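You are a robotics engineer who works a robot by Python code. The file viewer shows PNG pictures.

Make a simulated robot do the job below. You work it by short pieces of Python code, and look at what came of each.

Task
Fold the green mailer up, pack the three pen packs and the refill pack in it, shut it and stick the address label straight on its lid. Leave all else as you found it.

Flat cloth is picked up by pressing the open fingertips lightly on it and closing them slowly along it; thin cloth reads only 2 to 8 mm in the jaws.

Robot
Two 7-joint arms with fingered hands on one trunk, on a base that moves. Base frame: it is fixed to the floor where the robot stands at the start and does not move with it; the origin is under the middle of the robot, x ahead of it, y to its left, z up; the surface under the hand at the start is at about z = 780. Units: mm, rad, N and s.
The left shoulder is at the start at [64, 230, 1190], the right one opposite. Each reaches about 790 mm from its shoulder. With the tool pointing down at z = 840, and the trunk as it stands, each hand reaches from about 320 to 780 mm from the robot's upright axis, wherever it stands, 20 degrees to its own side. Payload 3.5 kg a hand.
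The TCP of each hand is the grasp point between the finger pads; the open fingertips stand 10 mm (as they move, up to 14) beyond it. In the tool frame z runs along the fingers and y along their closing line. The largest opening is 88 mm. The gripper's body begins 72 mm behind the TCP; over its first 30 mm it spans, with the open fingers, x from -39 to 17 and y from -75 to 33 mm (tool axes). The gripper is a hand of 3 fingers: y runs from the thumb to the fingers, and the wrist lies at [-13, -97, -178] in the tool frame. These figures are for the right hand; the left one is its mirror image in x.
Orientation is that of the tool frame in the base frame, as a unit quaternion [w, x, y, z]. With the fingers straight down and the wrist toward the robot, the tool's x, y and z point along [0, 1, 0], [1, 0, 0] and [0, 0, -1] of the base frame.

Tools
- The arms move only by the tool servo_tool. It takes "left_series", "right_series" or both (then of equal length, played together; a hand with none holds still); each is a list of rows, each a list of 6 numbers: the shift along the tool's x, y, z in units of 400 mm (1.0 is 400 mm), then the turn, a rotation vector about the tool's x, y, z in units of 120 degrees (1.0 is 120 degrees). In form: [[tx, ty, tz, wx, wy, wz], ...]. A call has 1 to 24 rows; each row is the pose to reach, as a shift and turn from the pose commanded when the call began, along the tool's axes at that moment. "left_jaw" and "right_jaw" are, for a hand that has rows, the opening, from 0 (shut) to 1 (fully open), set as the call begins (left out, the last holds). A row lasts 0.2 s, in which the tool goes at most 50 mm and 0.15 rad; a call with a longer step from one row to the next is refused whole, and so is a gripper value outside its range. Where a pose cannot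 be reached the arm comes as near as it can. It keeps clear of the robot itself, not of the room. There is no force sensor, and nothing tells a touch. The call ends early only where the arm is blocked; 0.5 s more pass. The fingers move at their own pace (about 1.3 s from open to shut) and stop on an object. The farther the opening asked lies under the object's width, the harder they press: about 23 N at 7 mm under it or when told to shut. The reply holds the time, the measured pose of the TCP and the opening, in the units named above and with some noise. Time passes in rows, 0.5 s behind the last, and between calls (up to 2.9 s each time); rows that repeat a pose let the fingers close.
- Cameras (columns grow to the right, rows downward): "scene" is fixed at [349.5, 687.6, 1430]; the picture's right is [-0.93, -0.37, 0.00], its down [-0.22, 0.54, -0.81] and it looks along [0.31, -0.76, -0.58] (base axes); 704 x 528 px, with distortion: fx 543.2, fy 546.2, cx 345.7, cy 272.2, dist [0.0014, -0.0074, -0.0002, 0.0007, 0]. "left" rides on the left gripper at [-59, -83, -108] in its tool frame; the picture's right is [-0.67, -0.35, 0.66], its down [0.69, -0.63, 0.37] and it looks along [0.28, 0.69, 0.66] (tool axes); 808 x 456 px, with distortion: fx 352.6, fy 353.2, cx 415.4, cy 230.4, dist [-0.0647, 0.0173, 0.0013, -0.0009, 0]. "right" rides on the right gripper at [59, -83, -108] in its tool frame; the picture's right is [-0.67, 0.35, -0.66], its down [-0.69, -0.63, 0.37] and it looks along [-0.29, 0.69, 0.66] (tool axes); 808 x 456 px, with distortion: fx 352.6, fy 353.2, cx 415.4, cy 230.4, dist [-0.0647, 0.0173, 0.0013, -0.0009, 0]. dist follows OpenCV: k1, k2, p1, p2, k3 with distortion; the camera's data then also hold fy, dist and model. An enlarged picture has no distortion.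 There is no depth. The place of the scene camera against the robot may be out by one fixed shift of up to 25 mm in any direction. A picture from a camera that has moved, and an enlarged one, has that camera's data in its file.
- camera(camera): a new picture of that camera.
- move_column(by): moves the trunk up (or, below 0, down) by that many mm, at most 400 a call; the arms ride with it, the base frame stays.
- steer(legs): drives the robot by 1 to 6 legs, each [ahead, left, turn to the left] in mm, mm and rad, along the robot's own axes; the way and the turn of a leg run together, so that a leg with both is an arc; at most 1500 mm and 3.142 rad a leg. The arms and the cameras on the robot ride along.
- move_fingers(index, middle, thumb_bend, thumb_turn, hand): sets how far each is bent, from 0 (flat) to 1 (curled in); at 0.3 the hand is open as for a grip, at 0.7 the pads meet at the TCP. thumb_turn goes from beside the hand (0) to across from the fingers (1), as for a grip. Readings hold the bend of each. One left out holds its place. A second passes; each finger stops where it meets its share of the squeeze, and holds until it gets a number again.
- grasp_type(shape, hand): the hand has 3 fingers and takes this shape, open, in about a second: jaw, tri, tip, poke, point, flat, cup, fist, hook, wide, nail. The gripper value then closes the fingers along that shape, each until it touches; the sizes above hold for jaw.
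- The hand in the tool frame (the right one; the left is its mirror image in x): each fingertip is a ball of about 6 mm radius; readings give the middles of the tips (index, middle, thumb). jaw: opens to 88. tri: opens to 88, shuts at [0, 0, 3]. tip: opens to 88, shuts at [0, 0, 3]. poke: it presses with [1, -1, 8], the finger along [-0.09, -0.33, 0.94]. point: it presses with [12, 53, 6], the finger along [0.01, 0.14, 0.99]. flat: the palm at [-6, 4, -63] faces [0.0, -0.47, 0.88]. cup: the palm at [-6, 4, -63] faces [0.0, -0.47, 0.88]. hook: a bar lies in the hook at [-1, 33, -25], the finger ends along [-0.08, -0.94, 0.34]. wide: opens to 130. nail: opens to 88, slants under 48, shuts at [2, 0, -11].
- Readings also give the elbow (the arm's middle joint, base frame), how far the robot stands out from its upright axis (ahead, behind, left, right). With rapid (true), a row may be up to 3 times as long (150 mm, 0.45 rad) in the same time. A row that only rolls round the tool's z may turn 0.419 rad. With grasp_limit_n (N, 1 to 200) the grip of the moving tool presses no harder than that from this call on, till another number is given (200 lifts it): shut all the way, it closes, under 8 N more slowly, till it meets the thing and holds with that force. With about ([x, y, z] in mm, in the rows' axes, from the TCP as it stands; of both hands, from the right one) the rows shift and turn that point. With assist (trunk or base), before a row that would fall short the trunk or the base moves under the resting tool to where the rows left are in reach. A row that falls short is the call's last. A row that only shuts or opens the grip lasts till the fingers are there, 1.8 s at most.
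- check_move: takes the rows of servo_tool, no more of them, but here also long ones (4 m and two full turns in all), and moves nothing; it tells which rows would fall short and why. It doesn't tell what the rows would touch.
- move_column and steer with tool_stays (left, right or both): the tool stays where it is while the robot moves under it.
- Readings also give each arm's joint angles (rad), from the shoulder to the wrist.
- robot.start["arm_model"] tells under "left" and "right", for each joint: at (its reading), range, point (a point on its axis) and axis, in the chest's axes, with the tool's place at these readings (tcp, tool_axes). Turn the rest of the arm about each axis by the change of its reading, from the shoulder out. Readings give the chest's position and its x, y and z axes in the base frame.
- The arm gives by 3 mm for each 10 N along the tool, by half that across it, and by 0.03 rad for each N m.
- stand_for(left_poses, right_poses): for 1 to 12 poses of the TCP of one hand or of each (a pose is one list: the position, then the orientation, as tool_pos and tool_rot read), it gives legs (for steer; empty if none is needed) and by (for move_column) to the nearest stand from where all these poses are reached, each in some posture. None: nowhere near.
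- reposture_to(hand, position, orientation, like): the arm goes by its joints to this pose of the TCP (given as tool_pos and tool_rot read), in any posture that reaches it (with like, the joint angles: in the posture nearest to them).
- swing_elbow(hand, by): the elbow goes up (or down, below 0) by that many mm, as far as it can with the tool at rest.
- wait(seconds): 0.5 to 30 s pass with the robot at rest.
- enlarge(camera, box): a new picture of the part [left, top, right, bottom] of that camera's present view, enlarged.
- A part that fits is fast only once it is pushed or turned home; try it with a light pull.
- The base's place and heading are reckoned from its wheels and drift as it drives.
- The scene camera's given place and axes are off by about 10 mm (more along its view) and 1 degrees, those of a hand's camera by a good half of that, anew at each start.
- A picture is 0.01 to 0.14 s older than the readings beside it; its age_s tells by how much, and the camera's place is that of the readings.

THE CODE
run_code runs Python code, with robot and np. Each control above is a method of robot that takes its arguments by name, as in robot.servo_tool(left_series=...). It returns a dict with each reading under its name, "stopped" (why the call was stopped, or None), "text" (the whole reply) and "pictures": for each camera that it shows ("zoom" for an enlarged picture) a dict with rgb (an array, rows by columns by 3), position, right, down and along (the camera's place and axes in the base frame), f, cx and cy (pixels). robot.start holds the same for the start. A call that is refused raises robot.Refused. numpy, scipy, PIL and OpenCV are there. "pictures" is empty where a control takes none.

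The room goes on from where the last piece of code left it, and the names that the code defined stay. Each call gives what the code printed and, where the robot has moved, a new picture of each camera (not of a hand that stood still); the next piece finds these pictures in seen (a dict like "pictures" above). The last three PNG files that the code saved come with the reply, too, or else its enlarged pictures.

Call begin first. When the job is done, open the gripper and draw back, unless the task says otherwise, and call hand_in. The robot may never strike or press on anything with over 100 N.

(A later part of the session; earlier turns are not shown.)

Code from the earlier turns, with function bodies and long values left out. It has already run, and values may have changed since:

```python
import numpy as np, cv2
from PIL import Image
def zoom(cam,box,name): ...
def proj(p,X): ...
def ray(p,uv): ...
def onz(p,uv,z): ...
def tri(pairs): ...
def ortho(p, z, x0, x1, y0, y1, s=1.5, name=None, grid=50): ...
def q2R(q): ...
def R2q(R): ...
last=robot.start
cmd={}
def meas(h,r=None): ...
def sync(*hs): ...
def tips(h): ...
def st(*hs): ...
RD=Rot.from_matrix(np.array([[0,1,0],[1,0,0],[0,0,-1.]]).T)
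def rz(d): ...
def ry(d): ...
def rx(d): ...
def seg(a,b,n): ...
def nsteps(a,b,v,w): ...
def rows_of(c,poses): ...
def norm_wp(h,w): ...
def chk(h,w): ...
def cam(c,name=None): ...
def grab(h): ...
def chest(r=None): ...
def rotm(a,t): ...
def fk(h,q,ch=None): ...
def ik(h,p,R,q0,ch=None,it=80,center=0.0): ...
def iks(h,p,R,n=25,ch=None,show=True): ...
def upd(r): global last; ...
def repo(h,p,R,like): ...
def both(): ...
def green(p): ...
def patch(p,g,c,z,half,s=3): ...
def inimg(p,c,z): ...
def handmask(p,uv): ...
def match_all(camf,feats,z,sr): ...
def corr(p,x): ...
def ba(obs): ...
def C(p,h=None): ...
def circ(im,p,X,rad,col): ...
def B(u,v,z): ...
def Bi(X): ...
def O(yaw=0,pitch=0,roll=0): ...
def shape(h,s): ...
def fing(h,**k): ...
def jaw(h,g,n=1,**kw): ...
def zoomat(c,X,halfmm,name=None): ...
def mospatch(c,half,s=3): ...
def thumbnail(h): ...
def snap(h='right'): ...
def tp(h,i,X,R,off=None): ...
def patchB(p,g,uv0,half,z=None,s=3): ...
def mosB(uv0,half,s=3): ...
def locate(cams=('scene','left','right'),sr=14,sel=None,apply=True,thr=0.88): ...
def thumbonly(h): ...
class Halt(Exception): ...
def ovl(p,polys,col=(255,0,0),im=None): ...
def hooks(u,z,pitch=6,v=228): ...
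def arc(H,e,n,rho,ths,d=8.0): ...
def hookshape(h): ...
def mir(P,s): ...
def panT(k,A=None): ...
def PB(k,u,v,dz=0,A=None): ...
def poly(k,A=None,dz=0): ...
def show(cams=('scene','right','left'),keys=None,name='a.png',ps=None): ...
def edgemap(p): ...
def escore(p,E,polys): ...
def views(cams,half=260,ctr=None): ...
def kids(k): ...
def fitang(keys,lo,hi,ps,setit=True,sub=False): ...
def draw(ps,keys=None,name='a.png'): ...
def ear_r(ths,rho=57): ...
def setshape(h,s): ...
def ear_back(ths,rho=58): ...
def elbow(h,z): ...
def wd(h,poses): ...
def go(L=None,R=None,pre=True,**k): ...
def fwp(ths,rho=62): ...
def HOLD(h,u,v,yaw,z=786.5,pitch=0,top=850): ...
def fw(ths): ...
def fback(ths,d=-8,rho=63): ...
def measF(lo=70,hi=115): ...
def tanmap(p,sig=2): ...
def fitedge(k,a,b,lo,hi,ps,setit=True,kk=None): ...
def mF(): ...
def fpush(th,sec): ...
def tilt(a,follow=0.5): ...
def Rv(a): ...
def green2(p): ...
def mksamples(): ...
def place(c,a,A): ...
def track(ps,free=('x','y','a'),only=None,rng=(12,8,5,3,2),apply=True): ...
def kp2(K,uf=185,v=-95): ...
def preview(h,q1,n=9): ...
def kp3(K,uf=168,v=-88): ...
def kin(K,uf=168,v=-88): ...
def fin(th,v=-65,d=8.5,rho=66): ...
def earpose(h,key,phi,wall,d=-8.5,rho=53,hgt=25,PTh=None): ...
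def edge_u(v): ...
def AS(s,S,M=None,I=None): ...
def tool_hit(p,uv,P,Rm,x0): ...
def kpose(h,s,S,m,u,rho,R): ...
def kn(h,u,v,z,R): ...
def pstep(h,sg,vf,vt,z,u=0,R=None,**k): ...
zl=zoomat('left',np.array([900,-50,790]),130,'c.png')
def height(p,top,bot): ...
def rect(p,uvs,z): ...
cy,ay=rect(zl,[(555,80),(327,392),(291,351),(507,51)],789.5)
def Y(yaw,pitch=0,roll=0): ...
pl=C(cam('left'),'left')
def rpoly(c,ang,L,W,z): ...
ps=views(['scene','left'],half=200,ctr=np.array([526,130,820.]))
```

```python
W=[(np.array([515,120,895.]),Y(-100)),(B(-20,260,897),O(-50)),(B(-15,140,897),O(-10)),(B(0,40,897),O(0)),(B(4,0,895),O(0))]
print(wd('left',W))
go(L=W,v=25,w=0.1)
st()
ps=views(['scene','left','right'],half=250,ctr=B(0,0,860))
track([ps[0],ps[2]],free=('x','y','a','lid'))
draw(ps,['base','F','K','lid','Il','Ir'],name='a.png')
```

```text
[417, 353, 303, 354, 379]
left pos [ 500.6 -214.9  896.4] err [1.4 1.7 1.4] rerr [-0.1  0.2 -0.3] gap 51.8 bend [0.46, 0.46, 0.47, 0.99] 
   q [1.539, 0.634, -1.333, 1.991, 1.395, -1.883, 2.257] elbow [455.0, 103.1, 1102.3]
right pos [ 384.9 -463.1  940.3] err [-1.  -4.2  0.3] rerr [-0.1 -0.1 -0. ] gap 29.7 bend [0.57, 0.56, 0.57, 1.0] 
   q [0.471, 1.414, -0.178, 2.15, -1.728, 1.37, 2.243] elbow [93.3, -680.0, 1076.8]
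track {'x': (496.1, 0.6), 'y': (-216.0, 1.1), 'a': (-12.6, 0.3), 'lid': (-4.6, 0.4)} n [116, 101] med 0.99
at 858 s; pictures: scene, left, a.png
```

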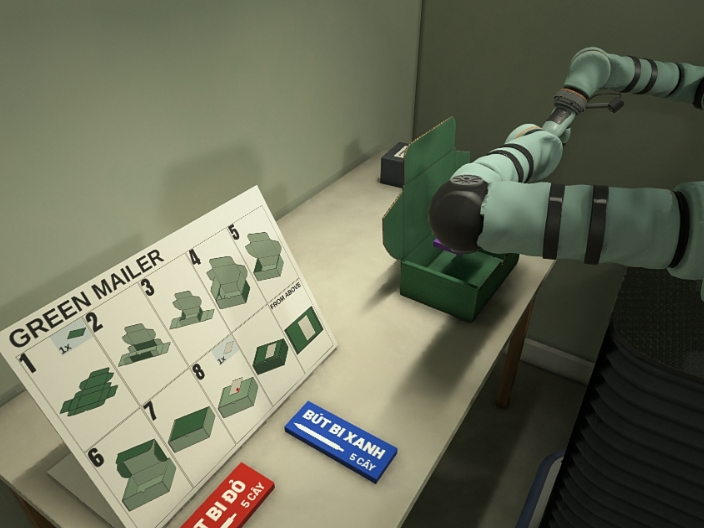

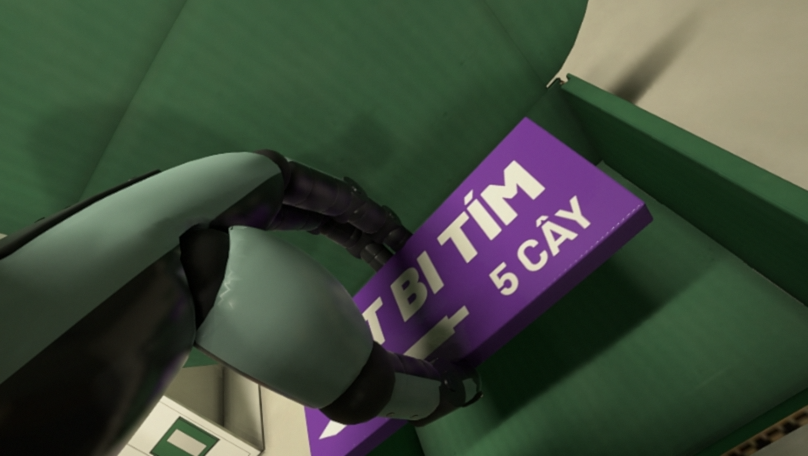

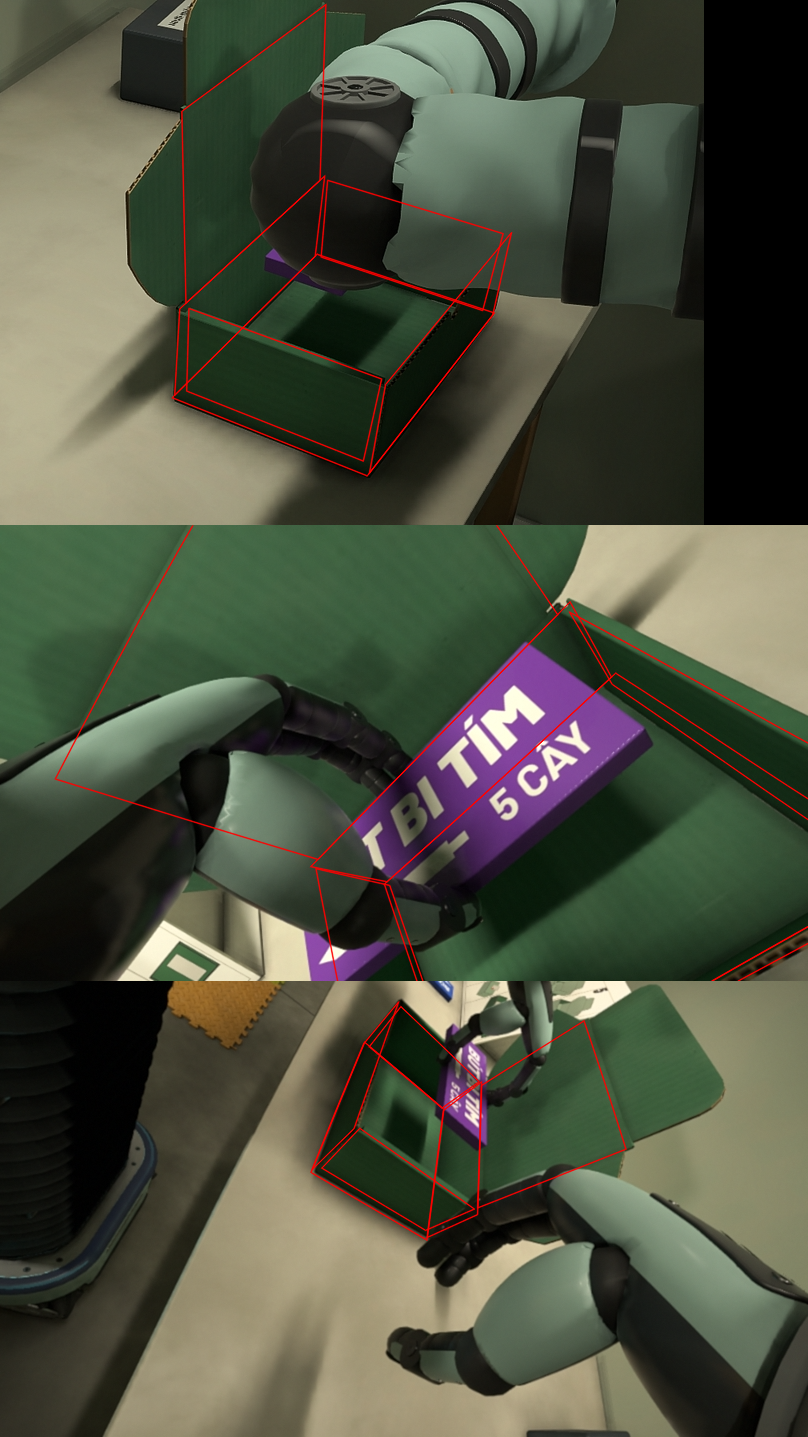

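```python
def put(z,u=6):
    go(L=(B(u,0,z+15),O(0)),v=15); go(L=(B(u,0,z),O(0)),v=5)
    print(last['left_gap'] if 'left_gap' in last else '',Bi(meas('left')[0]).round(1))
    go(L=(None,None),lj=0.76,hold=4)
    go(L=(B(u-2,0,895),O(0)),v=15)
put(794.0)
ps=views(['scene','right'],half=250,ctr=B(0,0,860))
draw(ps,['base'],name='b.png')
go(L=[(B(-5,40,897),O(0)),(B(-15,140,897),O(-10)),(B(-20,260,897),O(-50)),(np.array([540,200,895.]),Y(-101.5)),(np.array([566,242,860.]),Y(-101.5))],v=30,w=0.12,lj=0.84)
go(L=(np.array([566,242,825.]),None),v=20)
st()
pl=C(cam('left'),'left')
Image.fromarray(ovl(pl,[rpoly((566,242),-11.5,153,55,793.5)])).save('a.png')
```

```text
[  5.6   1.4 794.4]
left pos [565.5 243.  824.4] err [-0.5  1.  -0.6] rerr [-0.2  0.  -0.1] gap 74.4 bend [0.36, 0.36, 0.36, 0.98] 
   q [0.848, 1.384, -0.925, 1.14, 2.768, -1.674, -1.33] elbow [319.9, 334.9, 1086.3]
right pos [ 386.1 -460.8  941.2] err [ 0.2 -1.9  1.2] rerr [-0.2  0.1 -0. ] gap 29.7 bend [0.57, 0.56, 0.57, 1.0] 
   q [0.469, 1.407, -0.19, 2.145, -1.733, 1.367, 2.239] elbow [91.5, -679.7, 1079.5]
at 871 s; pictures: scene, left, b.png, a.png
```

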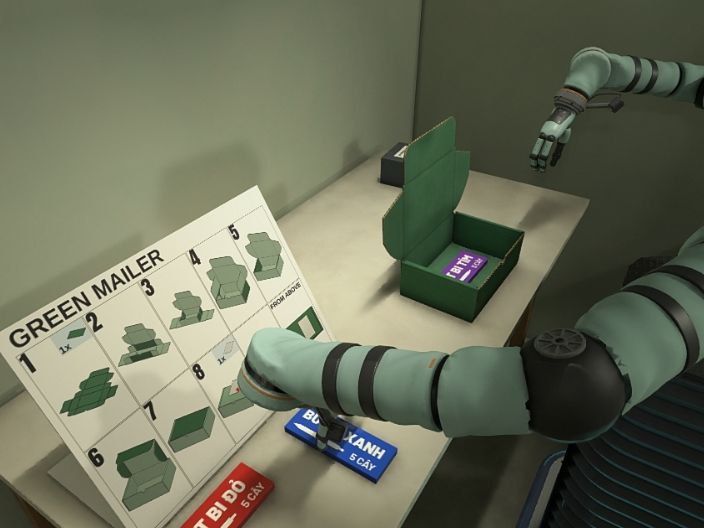

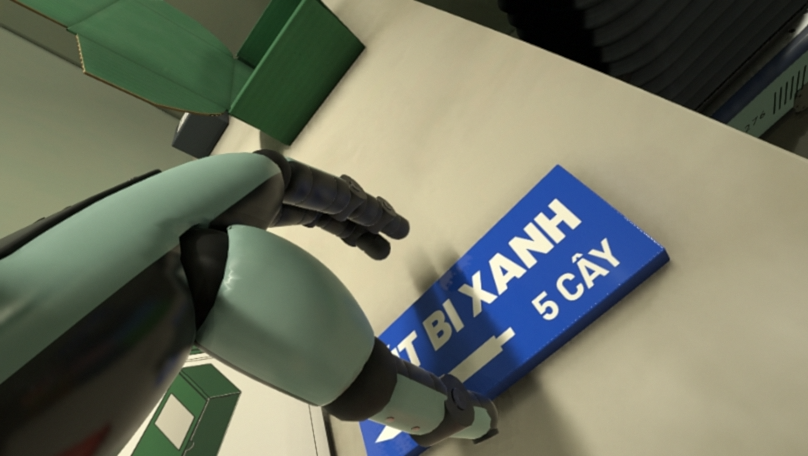

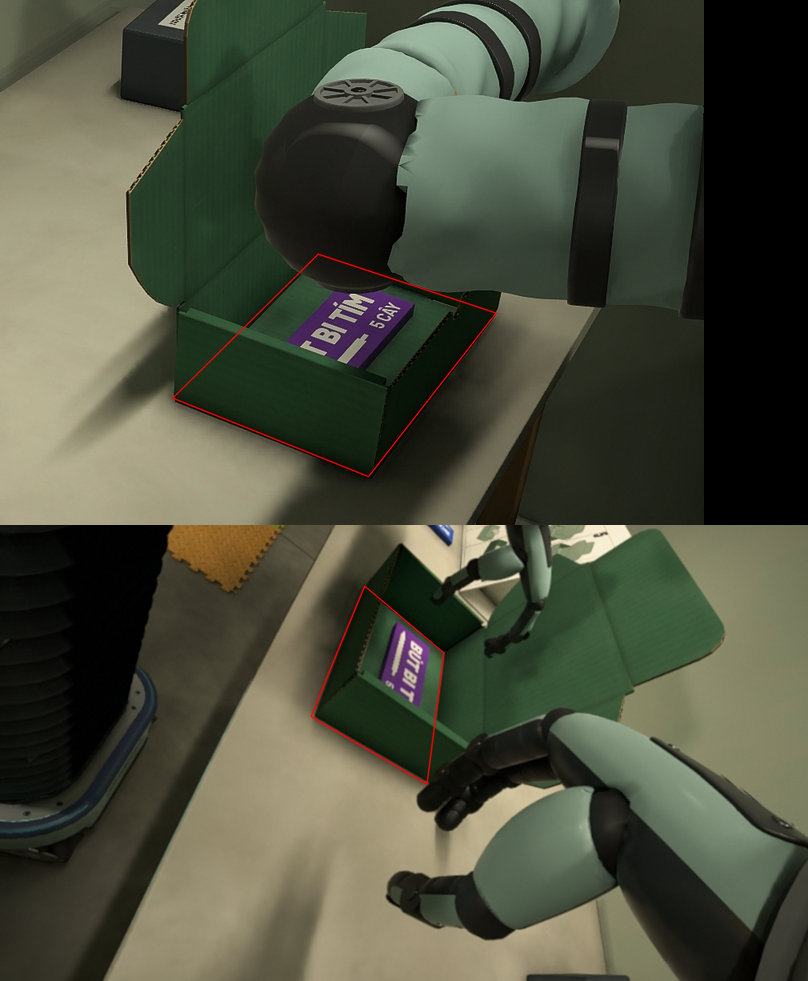

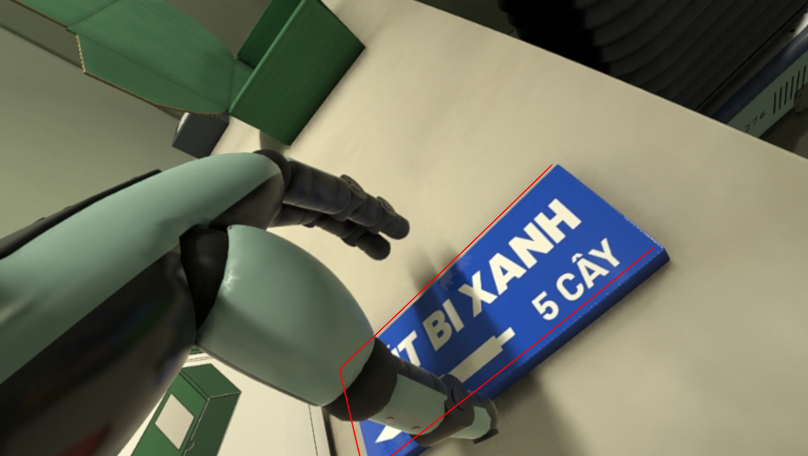

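```python
go(L=(np.array([565.5,243.5,791.5]),None),v=8)
go(L=(None,None),lj=0.5,hold=6)
st()
go(L=(np.array([560,235,850.]),None),v=12)
W=[(np.array([530,180,895.]),Y(-95)),(B(-20,260,897),O(-50)),(B(-15,140,897),O(-10)),(B(0,40,897),O(0)),(B(5,0,895),O(0))]
go(L=W,v=25,w=0.1)
st()
pl=C(cam('left'),'left'); Image.fromarray(pl['rgb']).save('a.png')
```

```text
left pos [565.6 243.9 791.2] err [ 0.1  0.4 -0.3] rerr [-0.2 -0.1 -0.1] gap 51.8 bend [0.46, 0.46, 0.47, 1.0] 
   q [0.771, 1.297, -0.819, 1.072, 2.683, -1.688, -1.349] elbow [319.0, 326.7, 1057.2]
right pos [ 385.  -461.   940.5] err [-0.9 -2.1  0.5] rerr [-0.2  0.1 -0. ] gap 29.7 bend [0.57, 0.56, 0.57, 1.0] 
   q [0.471, 1.41, -0.183, 2.147, -1.73, 1.37, 2.241] elbow [93.0, -679.5, 1075.6]
left pos [ 499.8 -218.1  894.9] err [-1.2 -1.  -0.1] rerr [0.  0.  0.1] gap 51.8 bend [0.46, 0.46, 0.47, 0.99] 
   q [1.414, 0.588, -1.211, 1.981, 1.372, -2.005, 2.22] elbow [446.2, 103.3, 1061.0]
right pos [ 384.4 -462.7  940.2] err [-1.5 -3.8  0.2] rerr [-0.1 -0.1 -0. ] gap 29.7 bend [0.57, 0.56, 0.57, 1.0] 
   q [0.471, 1.41, -0.183, 2.149, -1.731, 1.368, 2.241] elbow [89.5, -679.2, 1077.4]
at 881 s; pictures: scene, left, a.png
```

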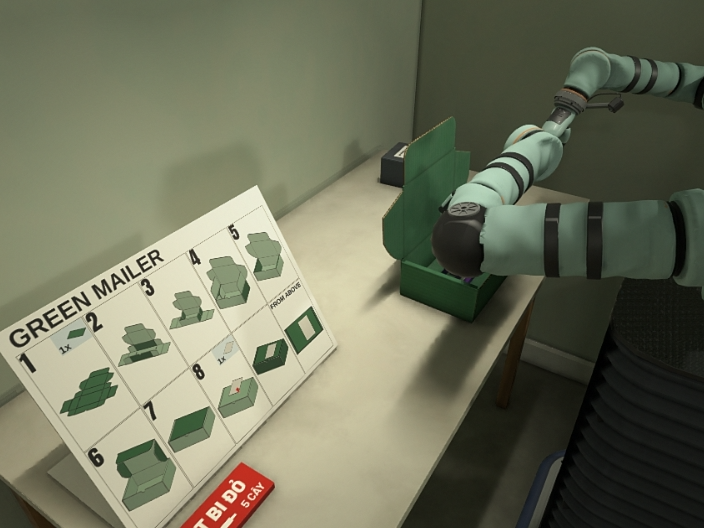

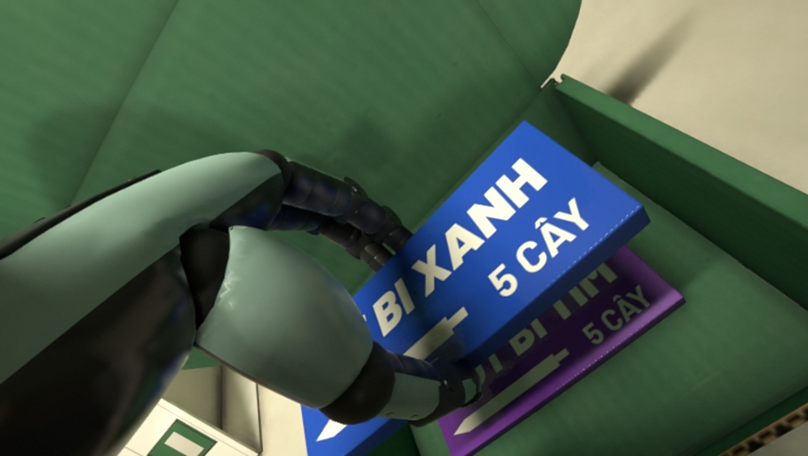

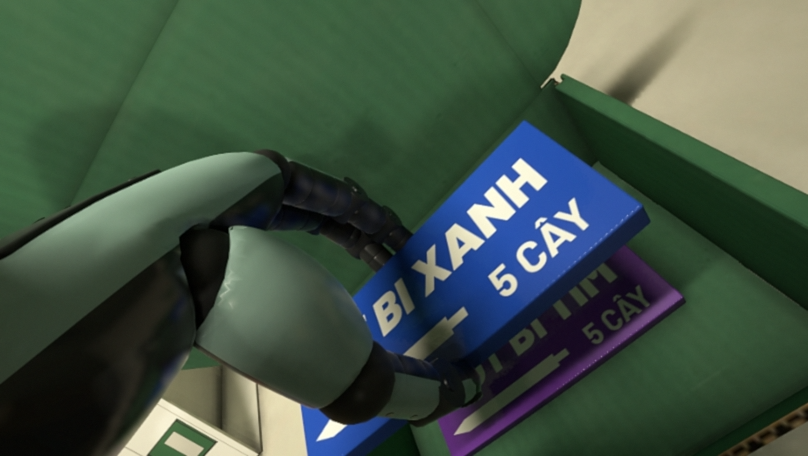

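```python
put(807.5)
go(L=[(B(-5,40,897),O(0)),(B(-15,160,897),O(-5)),(np.array([560,200,895.]),Y(-10)),(np.array([620,400,880.]),Y(-10))],v=35,w=0.12,lj=0.8)
st()
pl=C(cam('left'),'left')
Image.fromarray(ovl(pl,[rpoly((660,413),79.5,153,55,793.5)])).save('a.png')
```

```text
[  6.3   1.9 808.6]
left pos [621.7 400.  883.6] err [1.7 0.  3.6] rerr [0. 0. 0.] gap 71.6 bend [0.38, 0.38, 0.38, 0.98] 
   q [0.721, 1.714, -0.969, 1.229, 2.393, -0.714, -0.325] elbow [261.6, 365.6, 1154.7]
right pos [ 386.1 -459.8  941.8] err [ 0.2 -0.9  1.8] rerr [-0.2  0.1 -0. ] gap 29.7 bend [0.57, 0.56, 0.57, 1.0] 
   q [0.473, 1.414, -0.18, 2.149, -1.728, 1.372, 2.241] elbow [91.8, -681.0, 1075.5]
at 893 s; pictures: scene, left, a.png
```

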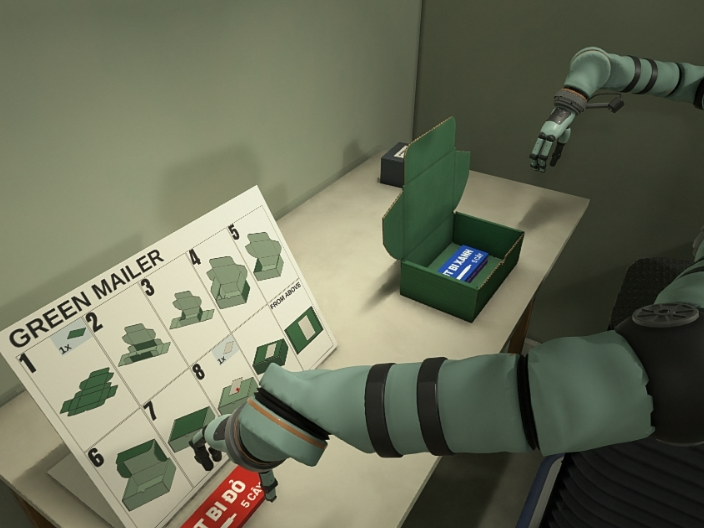

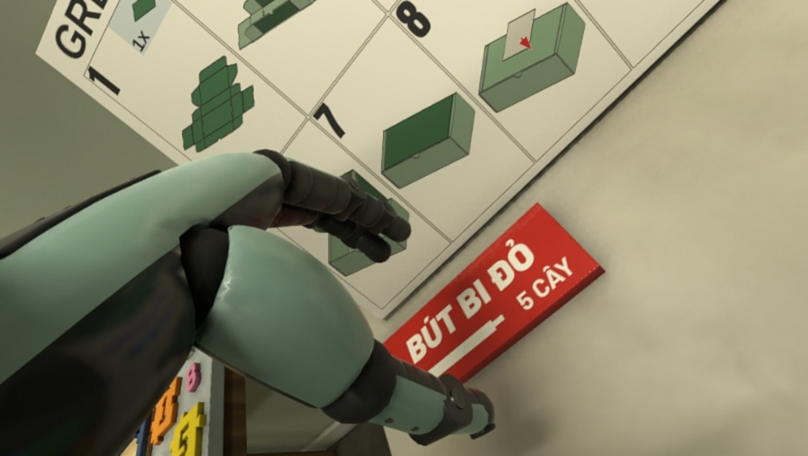

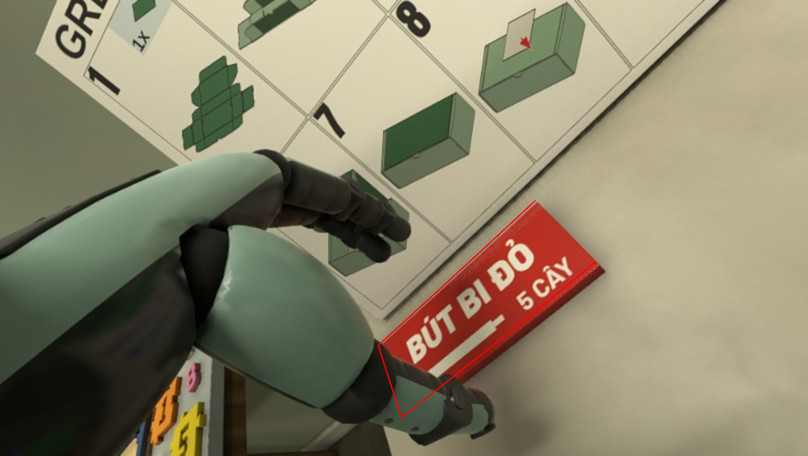

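```python
P=[onz(pl,uv,793.5) for uv in ((538,202),(599,266),(381,342),(461,377))]
print([p.round(1) for p in P])
Cd=[onz(pl,uv,783) for uv in ((385,318),(540,171),(718,0))]; print([p.round(1) for p in Cd])
e=P[2]-P[0]; e/=np.linalg.norm(e); n=np.array([e[1],-e[0],0]); print('ang',np.degrees(np.arctan2(e[1],e[0])),'width',(P[0]-P[1])@n,(P[0]-P[3])@n,'card gap',[((c-P[0])@n).round(1) for c in Cd])
cr=P[0]+e*76.5-n*27.5; print(cr)
print(onz(pl,(540,177),779.5))
```

```text
[array([670.4, 332.6, 793.5]), array([615.9, 343.6, 793.5]), array([700.2, 479.5, 793.5]), array([634. , 442.3, 793.5])]
[array([721.9, 472.4, 783. ]), array([692.4, 312.9, 783. ]), array([666.9, 174.9, 783. ])]
ang 78.53347134079004 width 55.57991697930363 57.46451536960971 card gap [np.float64(22.7), np.float64(25.5), np.float64(27.9)]
[658.648 413.038 793.5  ]
[691.969 315.676 779.5  ]
at 893 s; pictures: none, as the robot has not moved
```

```python
RR=Y(-11.5); g=cr-n*2.5
go(L=(np.array([g[0],g[1],850.]),RR),lj=68/88,v=15)
go(L=(np.array([g[0],g[1],810.]),RR),v=10)
st(); print([((t-cr)@n).round(1) for t in tips('left')])
ps=views(['scene','left'],half=120,ctr=np.array([670,400,820.]))
Image.fromarray(ps[0]['rgb']).save('a.png')
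```

```text
left pos [659.2 414.6 809.6] err [ 3.   1.1 -0.4] rerr [-0.2  0.   0.1] gap 66.1 bend [0.39, 0.39, 0.4, 0.99] 
   q [0.766, 1.391, -0.901, 0.801, 2.402, -0.831, -0.539] elbow [308.1, 340.4, 1075.7]
right pos [ 386.4 -459.7  941.8] err [ 0.5 -0.8  1.8] rerr [-0.2  0.1 -0. ] gap 29.7 bend [0.57, 0.56, 0.57, 1.0] 
   q [0.471, 1.414, -0.18, 2.149, -1.728, 1.372, 2.241] elbow [91.8, -681.0, 1075.5]
[np.float64(40.3), np.float64(40.4), np.float64(-41.2)]
at 895 s; pictures: scene, left, a.png
```

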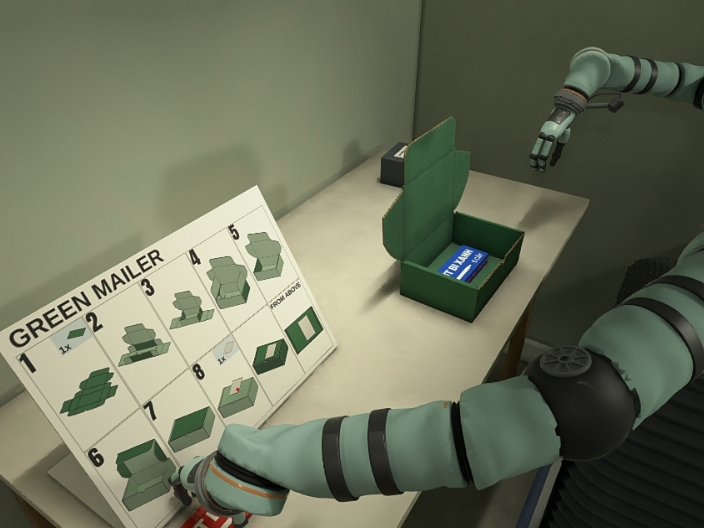

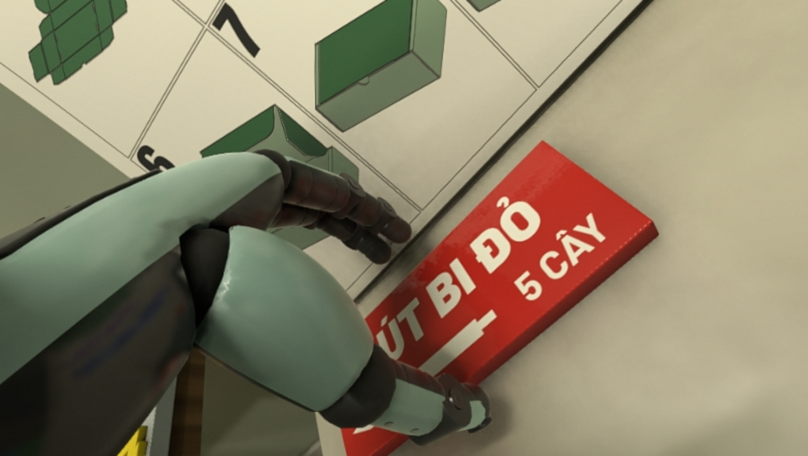

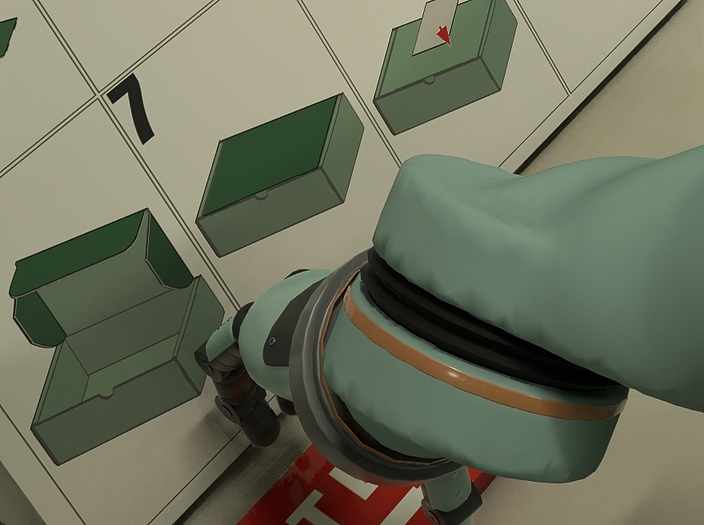

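```python
g=cr-n*4.5
go(L=(np.array([g[0],g[1],791.5]),RR),v=5)
go(L=(None,None),lj=0.5,hold=6)
st()
go(L=(np.array([g[0]-6,g[1],825.]),RR),v=8)
go(L=(np.array([620,390,880.]),RR),v=20)
W=[(np.array([560,200,895.]),Y(-10)),(B(-15,140,897),O(-5)),(B(0,40,897),O(0)),(B(5,0,895),O(0))]
go(L=W,v=25,w=0.1)
st()
```

```text
left pos [655.1 415.1 791.7] err [0.9 1.2 0.2] rerr [-0.1  0.1  0.1] gap 51.5 bend [0.46, 0.45, 0.48, 0.99] 
   q [0.744, 1.349, -0.88, 0.759, 2.405, -0.817, -0.583] elbow [311.5, 334.6, 1065.2]
right pos [ 386.2 -459.8  941.7] err [ 0.3 -0.9  1.7] rerr [-0.2  0.1 -0. ] gap 29.7 bend [0.57, 0.56, 0.57, 1.0] 
   q [0.471, 1.414, -0.18, 2.149, -1.728, 1.372, 2.241] elbow [91.8, -681.0, 1075.5]
left pos [ 499.1 -218.3  895.9] err [-1.9 -1.2  0.9] rerr [-0.1  0.3 -0.2] gap 51.1 bend [0.46, 0.45, 0.49, 1.0] 
   q [1.417, 0.588, -1.208, 1.981, 1.377, -2.002, 2.215] elbow [446.3, 104.4, 1064.5]
right pos [ 385.8 -461.9  940.1] err [-0.1 -3.   0.1] rerr [-0.1 -0.1 -0. ] gap 29.7 bend [0.57, 0.56, 0.57, 1.0] 
   q [0.471, 1.41, -0.183, 2.149, -1.731, 1.368, 2.241] elbow [88.7, -678.6, 1076.4]
at 908 s; pictures: scene, left
```

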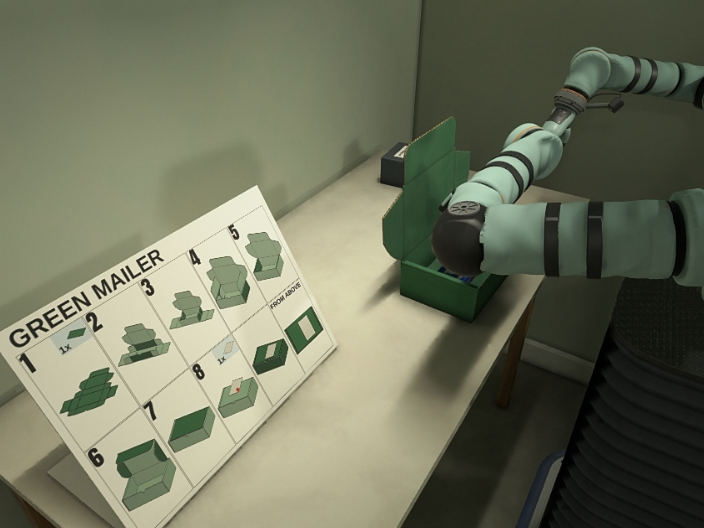

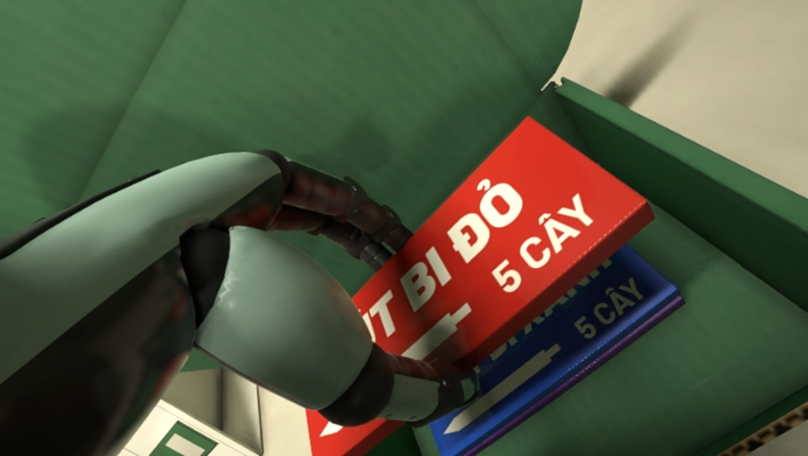

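```python
put(821.8)
go(L=[(B(-5,40,897),O(0)),(B(-10,200,915),O(-5)),(np.array([590,10,930.]),Y(-25))],v=30,w=0.12,lj=0.65)
st()
ps=views(['scene','left','right'],half=250,ctr=B(0,0,860))
pl=ps[1]
Image.fromarray(ovl(pl,[rpoly(cy,68.4,122,38,789.5)])).save('a.png')
zl=zoomat('left',np.array([850,20,820]),220,'b.png')
```

```text
[  6.7   1.2 823.1]
left pos [591.   10.8 930.4] err [1.  0.8 0.4] rerr [0.  0.2 0.3] gap 56.3 bend [0.44, 0.44, 0.45, 0.99] 
   q [1.114, 1.333, -0.899, 2.047, 1.436, -1.279, 1.159] elbow [356.4, 310.6, 1109.9]
right pos [ 386.  -461.1  940.3] err [ 0.1 -2.2  0.3] rerr [-0.2  0.1 -0. ] gap 29.7 bend [0.57, 0.56, 0.57, 1.0] 
   q [0.471, 1.41, -0.185, 2.147, -1.731, 1.368, 2.241] elbow [88.7, -678.6, 1076.4]
at 916 s; pictures: scene, left, a.png, b.png
```

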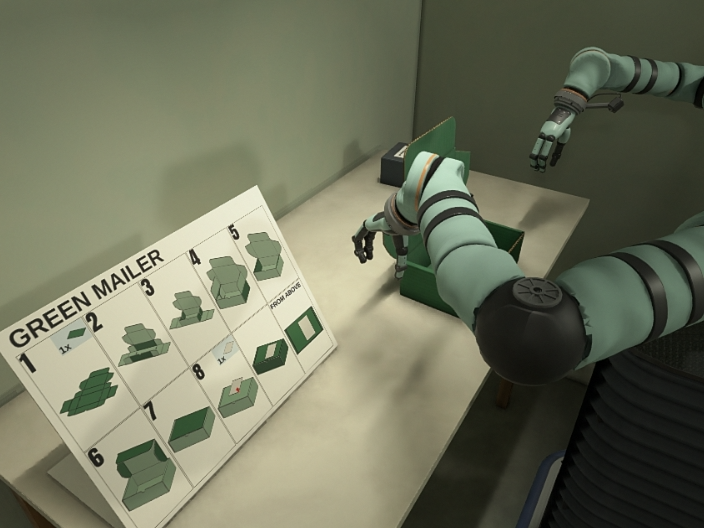

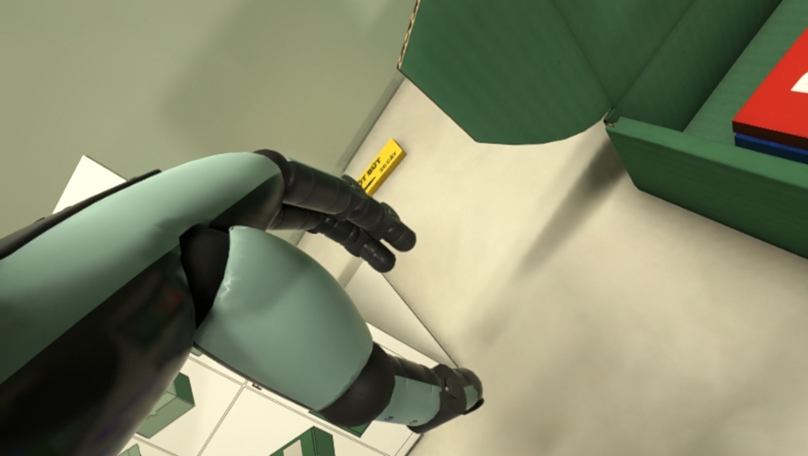

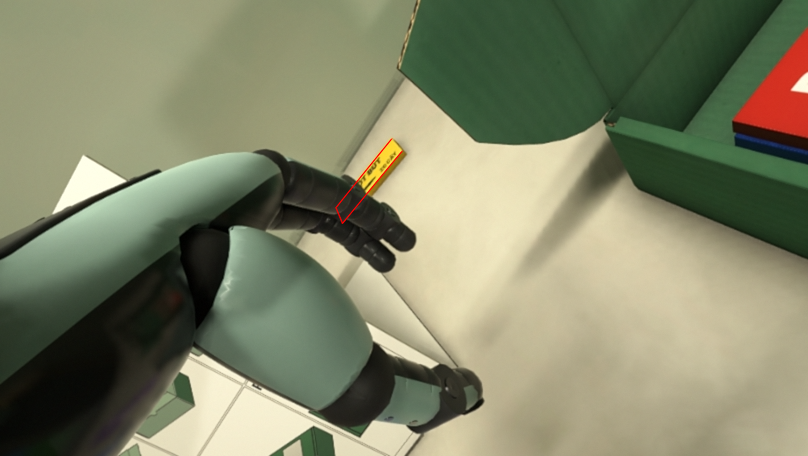

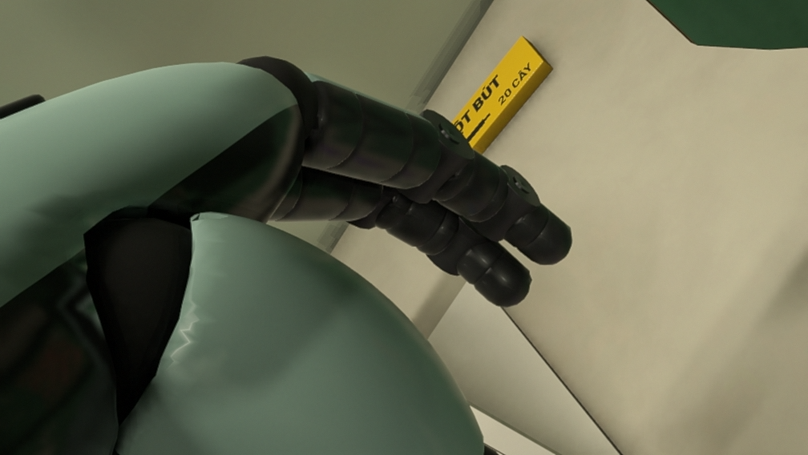

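```python
print('support',onz(pl,(455,365),780).round(0),onz(pl,(383,272),780).round(0),'card corner',onz(pl,(405,456),783).round(0))
go(L=(np.array([640,-10,990.]),Y(-21.6)),v=25)
go(R=(np.array([450,-500,960.]),O(65,0)),v=25)
print(wd('right',[cmd['right']]),fk('left',last['left_joint angles'])[2][1])
r=upd(robot.move_column(by=-70,tool_stays='both')); print(r['stopped']); sync()
st(); print(last['chest position'],last['chest axes'][0],fk('left',last['left_joint angles'])[2][1],wd('right',[cmd['right']]))
GR=Y(-21.6,-8,-10); gp=np.array([cy[0],cy[1],790.])-12*np.array([np.cos(np.radians(68.4)),np.sin(np.radians(68.4)),0])
print(gp,gp+GR.apply([13,-97,-178]),wd('left',[(gp,GR)]))
```

```text
support [661.  61. 780.] [795.  32. 780.] card corner [661. 144. 783.]
[392] [ 154.699   85.667 1127.788]
None
left pos [639.4  -7.4 990.8] err [0. 0. 0.] rerr [0. 0. 0.] gap 56.3 bend [0.44, 0.44, 0.45, 0.99] 
   q [1.546, 1.354, -0.84, 1.908, 1.824, -1.607, 1.215] elbow [408.7, 276.1, 1091.8]
right pos [ 448.1 -502.3  962.5] err [0. 0. 0.] rerr [0. 0. 0.] gap 29.7 bend [0.57, 0.56, 0.57, 1.0] 
   q [0.777, 1.531, -0.106, 1.965, -1.646, 1.562, 2.264] elbow [142.1, -689.5, 1044.5]
[86.6, -143.0, 1046.2] [0.9481, -0.1628, -0.2732] [ 185.889   79.687 1049.186] [376]
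[895.01  -66.365 790.   ] [799.399  18.503 947.855] [624]
at 921 s; pictures: scene, right, left
```

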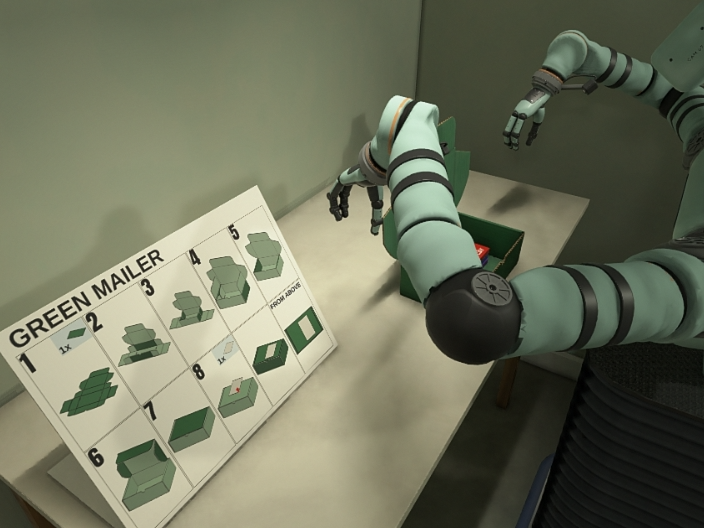

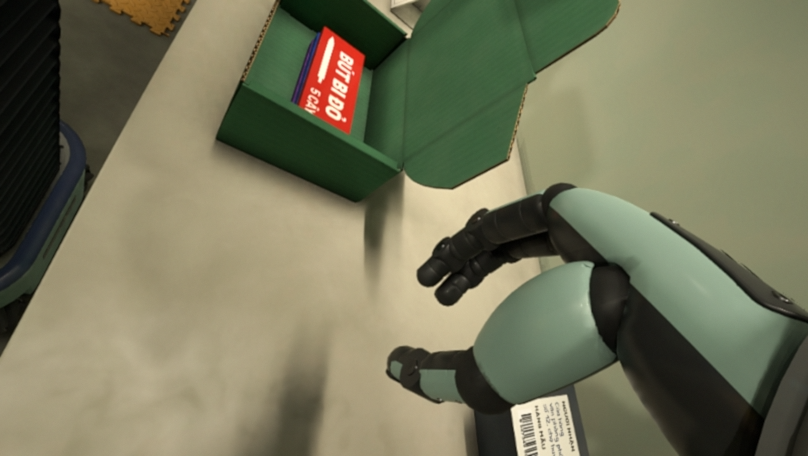

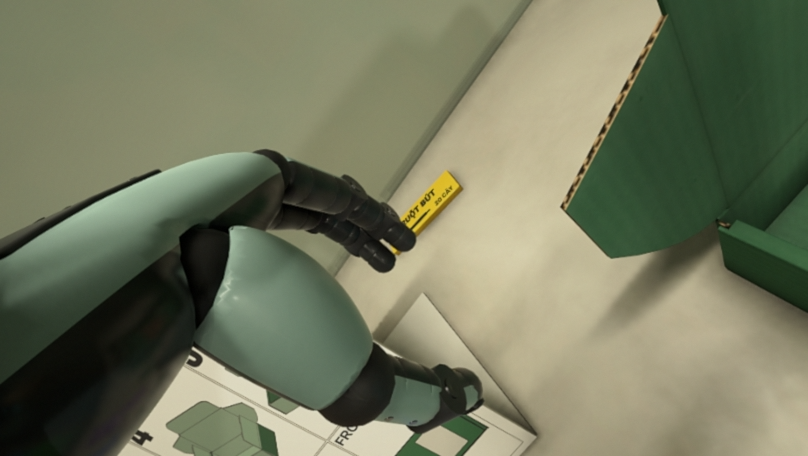

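```python
pl=C(cam('left'),'left')
print('card corner',onz(pl,(537,436),780).round(0),'support end',onz(pl,(424,293),780).round(0))
for uv in ((447,170),(461,186)): print(onz(pl,uv,789.5).round(1))
r=upd(robot.move_column(by=-70,tool_stays='both')); print(r['stopped']); sync()
st(); print(last['chest position'],last['chest axes'][0],fk('left',last['left_joint angles'])[2][1],wd('right',[cmd['right']]))
GR=Y(-21.6,-12,9); gp=np.array([cy[0],cy[1],790.])-12*np.array([np.cos(np.radians(68.4)),np.sin(np.radians(68.4)),0])
def segs(P,n=12): return np.vstack([np.linspace(P[i],P[(i+1)%len(P)],n) for i in range(len(P))])
CARD=segs(np.array([(650,65,780),(720,450,780),(850,425,1057),(780,40,1057.)]),30)
GUS=segs(np.array([(650,65,780),(830,25,780),(750,47,995.)]),20)
LID=np.vstack([segs(np.array(poly(k))) for k in ('lid','Wl','T')])
def clear(h,W,obs):
    q=np.array(last[h+'_joint angles'])
    for p,R in W:
        q,e,mg,P=ik(h,p,R,q)
        camp=p+R.apply([59 if h=='right' else -59,-83,-108])
        parts={'fore':np.linspace(P[3],P[5],15),'hand':np.linspace(P[5],p+R.apply([0,-20,-80]),6),'cam':camp[None],'tcp':p[None]}
        print(p.round(0),'e',round(e,1),'elb',P[3].round(0),'wr',P[5].round(0),{k:[int(np.linalg.norm(v[:,None]-o[None],axis=2).min()) for o in obs] for k,v in parts.items()})
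W=[(np.array([720,-40,985.]),Y(-21.6,-8,5)),(np.array([810,-65,950.]),GR),(gp+[-25,0,100],GR),(gp+[0,0,40],GR),(gp,GR)]
print(wd('left',W)); clear('left',W,[CARD,GUS,LID]); print(chk('left',W)[:200])
```

```text
card corner [648.  64. 780.] support end [834.  27. 780.]
[ 896.5 -121.   789.5]
[ 858.9 -106.9  789.5]
None
left pos [638.9  -7.7 990.6] err [0. 0. 0.] rerr [0. 0. 0.] gap 56.3 bend [0.44, 0.44, 0.45, 0.99] 
   q [1.873, 1.44, -0.794, 1.901, 2.103, -1.857, 1.319] elbow [434.6, 271.8, 1038.8]
right pos [ 448.9 -502.   963.6] err [0. 0. 0.] rerr [0. 0. 0.] gap 29.7 bend [0.57, 0.56, 0.57, 1.0] 
   q [0.927, 1.703, 0.087, 1.944, -1.515, 1.724, 2.271] elbow [163.7, -689.9, 1003.2]
[123.1, -149.5, 962.6] [0.9055, -0.1555, -0.3948] [223.498  71.056 963.83 ] [380]
[430, 489, 534, 553, 553]
[720. -40. 985.] e 0.0 elb [ 480.  223. 1016.] wr [ 607.    2. 1148.] {'fore': [199, 210, 171], 'hand': [114, 121, 121], 'cam': [200, 201, 77], 'tcp': [90, 91, 108]}
[810. -65. 950.] e 0.0 elb [510. 167. 985.] wr [ 682.  -31. 1104.] {'fore': [129, 138, 138], 'hand': [99, 112, 143], 'cam': [159, 160, 91], 'tcp': [133, 112, 194]}
[870. -66. 890.] e 0.0 elb [520. 130. 959.] wr [ 742.  -32. 1044.] {'fore': [74, 77, 114], 'hand': [79, 92, 150], 'cam': [146, 143, 134], 'tcp': [191, 125, 259]}
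[895. -66. 830.] e 0.0 elb [522. 110. 936.] wr [767. -32. 984.] {'fore': [55, 56, 108], 'hand': [80, 78, 155], 'cam': [160, 137, 163], 'tcp': [233, 121, 295]}
[895. -66. 790.] e 0.0 elb [520. 112. 916.] wr [767. -32. 944.] {'fore': [49, 49, 109], 'hand': [88, 73, 156], 'cam': [169, 135, 169], 'tcp': [249, 112, 306]}
every row is in reach
left fingertips at the last pose, as now bent (base frame): [[926.0, -81.0, 792.0], [931.0, -68.0, 794.0], [864.0, -52.0, 779.0]]
at 923 s; pictures: scene
```

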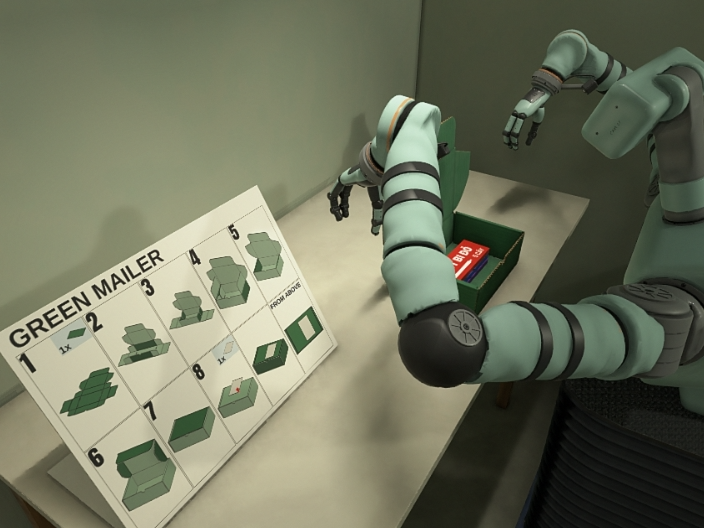

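```python
r=upd(robot.move_column(by=-45,tool_stays='both')); print(r['stopped']); sync()
st(); print(last['chest position'],last['chest axes'][0],fk('left',last['left_joint angles'])[2][1],wd('right',[cmd['right']]))
cy=np.array([899.5,-56.5,789.5]); ey=np.array([np.cos(np.radians(68.4)),np.sin(np.radians(68.4)),0])
GR=Y(-21.6,-2,9); gp=np.array([cy[0],cy[1],790.])-12*ey
W=[(np.array([720,-40,975.]),Y(-21.6,-2,5)),(np.array([810,-65,925.]),GR),(gp+[-25,0,80],GR),(gp+[0,0,35],GR),(gp,GR)]
print(wd('left',W)); clear('left',W,[CARD,GUS,LID]); print(chk('left',W)[:260])
```

```text
None
left pos [640.2  -7.4 991. ] err [0. 0. 0.] rerr [0. 0. 0.] gap 56.3 bend [0.44, 0.44, 0.45, 0.99] 
   q [2.14, 1.449, -0.785, 1.84, 2.3, -2.082, 1.428] elbow [458.5, 257.3, 1005.0]
right pos [ 449.1 -502.   963.9] err [0. 0. 0.] rerr [0. 0. 0.] gap 29.7 bend [0.57, 0.56, 0.57, 1.0] 
   q [1.176, 1.829, 0.068, 1.878, -1.438, 1.848, 2.25] elbow [184.2, -686.7, 977.6]
[148.7, -153.8, 906.4] [0.8641, -0.1483, -0.481] [248.918  65.358 906.819] [393]
[451, 509, 548, 563, 558]
[720. -40. 975.] e 0.0 elb [508. 201. 985.] wr [ 623.   -5. 1150.] {'fore': [186, 192, 167], 'hand': [110, 116, 120], 'cam': [195, 196, 73], 'tcp': [90, 91, 107]}
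[810. -65. 925.] e 0.0 elb [539. 138. 952.] wr [ 709.  -41. 1099.] {'fore': [111, 115, 124], 'hand': [100, 114, 149], 'cam': [157, 159, 99], 'tcp': [140, 108, 196]}
[870. -68. 870.] e 0.0 elb [548. 101. 930.] wr [ 769.  -44. 1044.] {'fore': [68, 68, 108], 'hand': [85, 105, 171], 'cam': [154, 148, 149], 'tcp': [199, 120, 262]}
[895. -68. 825.] e 0.0 elb [551.  84. 914.] wr [794. -44. 999.] {'fore': [55, 55, 105], 'hand': [95, 99, 181], 'cam': [168, 144, 178], 'tcp': [235, 121, 296]}
[895. -68. 790.] e 0.0 elb [550.  92. 894.] wr [794. -44. 964.] {'fore': [48, 48, 109], 'hand': [103, 91, 179], 'cam': [176, 141, 181], 'tcp': [249, 113, 306]}
every row is in reach
left fingertips at the last pose, as now bent (base frame): [[924.0, -83.0, 785.0], [930.0, -70.0, 787.0], [862.0, -53.0, 784.0]]
at 924 s; pictures: scene
```

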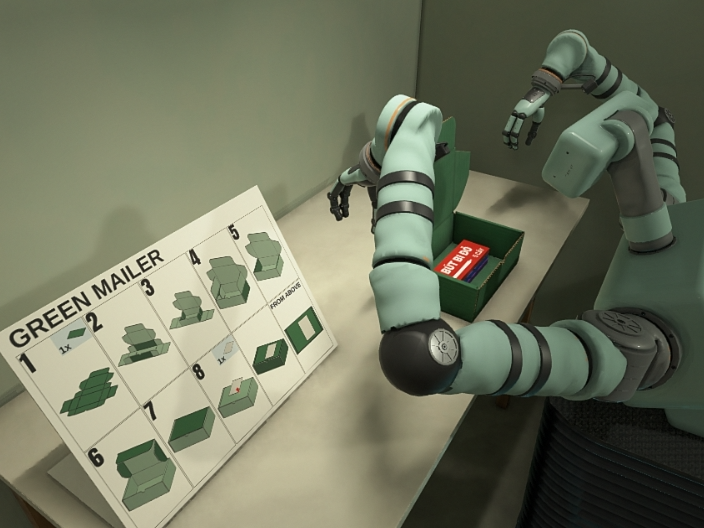

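```python
go(L=W[:2],v=15,lj=56/88)
st()
r=upd(robot.swing_elbow(hand='left',by=70)); print(r['text'][:300])
st()
clear('left',[cmd['left']]+W[2:],[CARD,GUS,LID]); print(chk('left',W[2:])[:260])
```

```text
left pos [809.4 -64.4 922.6] err [-0.6  0.6 -2.4] rerr [0.3 0.3 0.2] gap 55.4 bend [0.45, 0.45, 0.45, 0.99] 
   q [2.051, 0.986, -0.838, 1.267, 1.698, -1.885, 0.997] elbow [533.4, 145.9, 963.0]
right pos [ 450.6 -503.   962.7] err [ 1.5 -1.  -1.2] rerr [0. 0. 0.] gap 29.7 bend [0.57, 0.56, 0.57, 1.0] 
   q [1.18, 1.831, 0.065, 1.878, -1.436, 1.85, 2.25] elbow [184.2, -686.7, 977.6]
time: 928.5
left_tool_pos: [809.9, -64.4, 924.0]
left_tool_rot: [-0.033, 0.823, 0.563, 0.074]
left_finger_gap: 55.4
left_shape: jaw
left_bend: [0.45, 0.45, 0.45, 0.99]
left_fingertips: [[-5.5, 34.5, 3.2], [9.5, 33.9, 3.1], [0.2, -34.9, 1.5]]
left_joint angles: [2.363, 1.103, -1.415, 1.276, 1.887, -1
left pos [809.9 -64.4 924. ] err [-0.1  0.6 -1. ] rerr [0.3 0.3 0.2] gap 55.4 bend [0.45, 0.45, 0.45, 0.99] 
   q [2.363, 1.103, -1.415, 1.276, 1.887, -1.538, 0.929] elbow [510.9, 156.8, 1024.8]
right pos [ 450.7 -503.1  963.3] err [ 1.6 -1.1 -0.6] rerr [0. 0. 0.] gap 29.7 bend [0.57, 0.56, 0.57, 1.0] 
   q [1.199, 1.836, 0.056, 1.876, -1.431, 1.854, 2.25] elbow [184.0, -686.4, 975.3]
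[810. -65. 925.] e 0.0 elb [ 516.  157. 1020.] wr [ 709.  -41. 1099.] {'fore': [114, 128, 141], 'hand': [100, 114, 149], 'cam': [157, 159, 99], 'tcp': [140, 108, 196]}
[870. -68. 870.] e 0.0 elb [538. 118. 986.] wr [ 769.  -44. 1044.] {'fore': [69, 72, 119], 'hand': [85, 105, 171], 'cam': [154, 148, 149], 'tcp': [199, 120, 262]}
[895. -68. 825.] e 0.0 elb [547.  99. 961.] wr [794. -44. 999.] {'fore': [54, 55, 111], 'hand': [95, 99, 181], 'cam': [168, 144, 178], 'tcp': [235, 121, 296]}
[895. -68. 790.] e 0.0 elb [549. 105. 945.] wr [794. -44. 964.] {'fore': [47, 47, 114], 'hand': [103, 91, 179], 'cam': [176, 141, 181], 'tcp': [249, 113, 306]}
every row is in reach
left fingertips at the last pose, as now bent (base frame): [[924.0, -83.0, 785.0], [929.0, -70.0, 787.0], [862.0, -53.0, 784.0]]
at 929 s; pictures: scene, left
```

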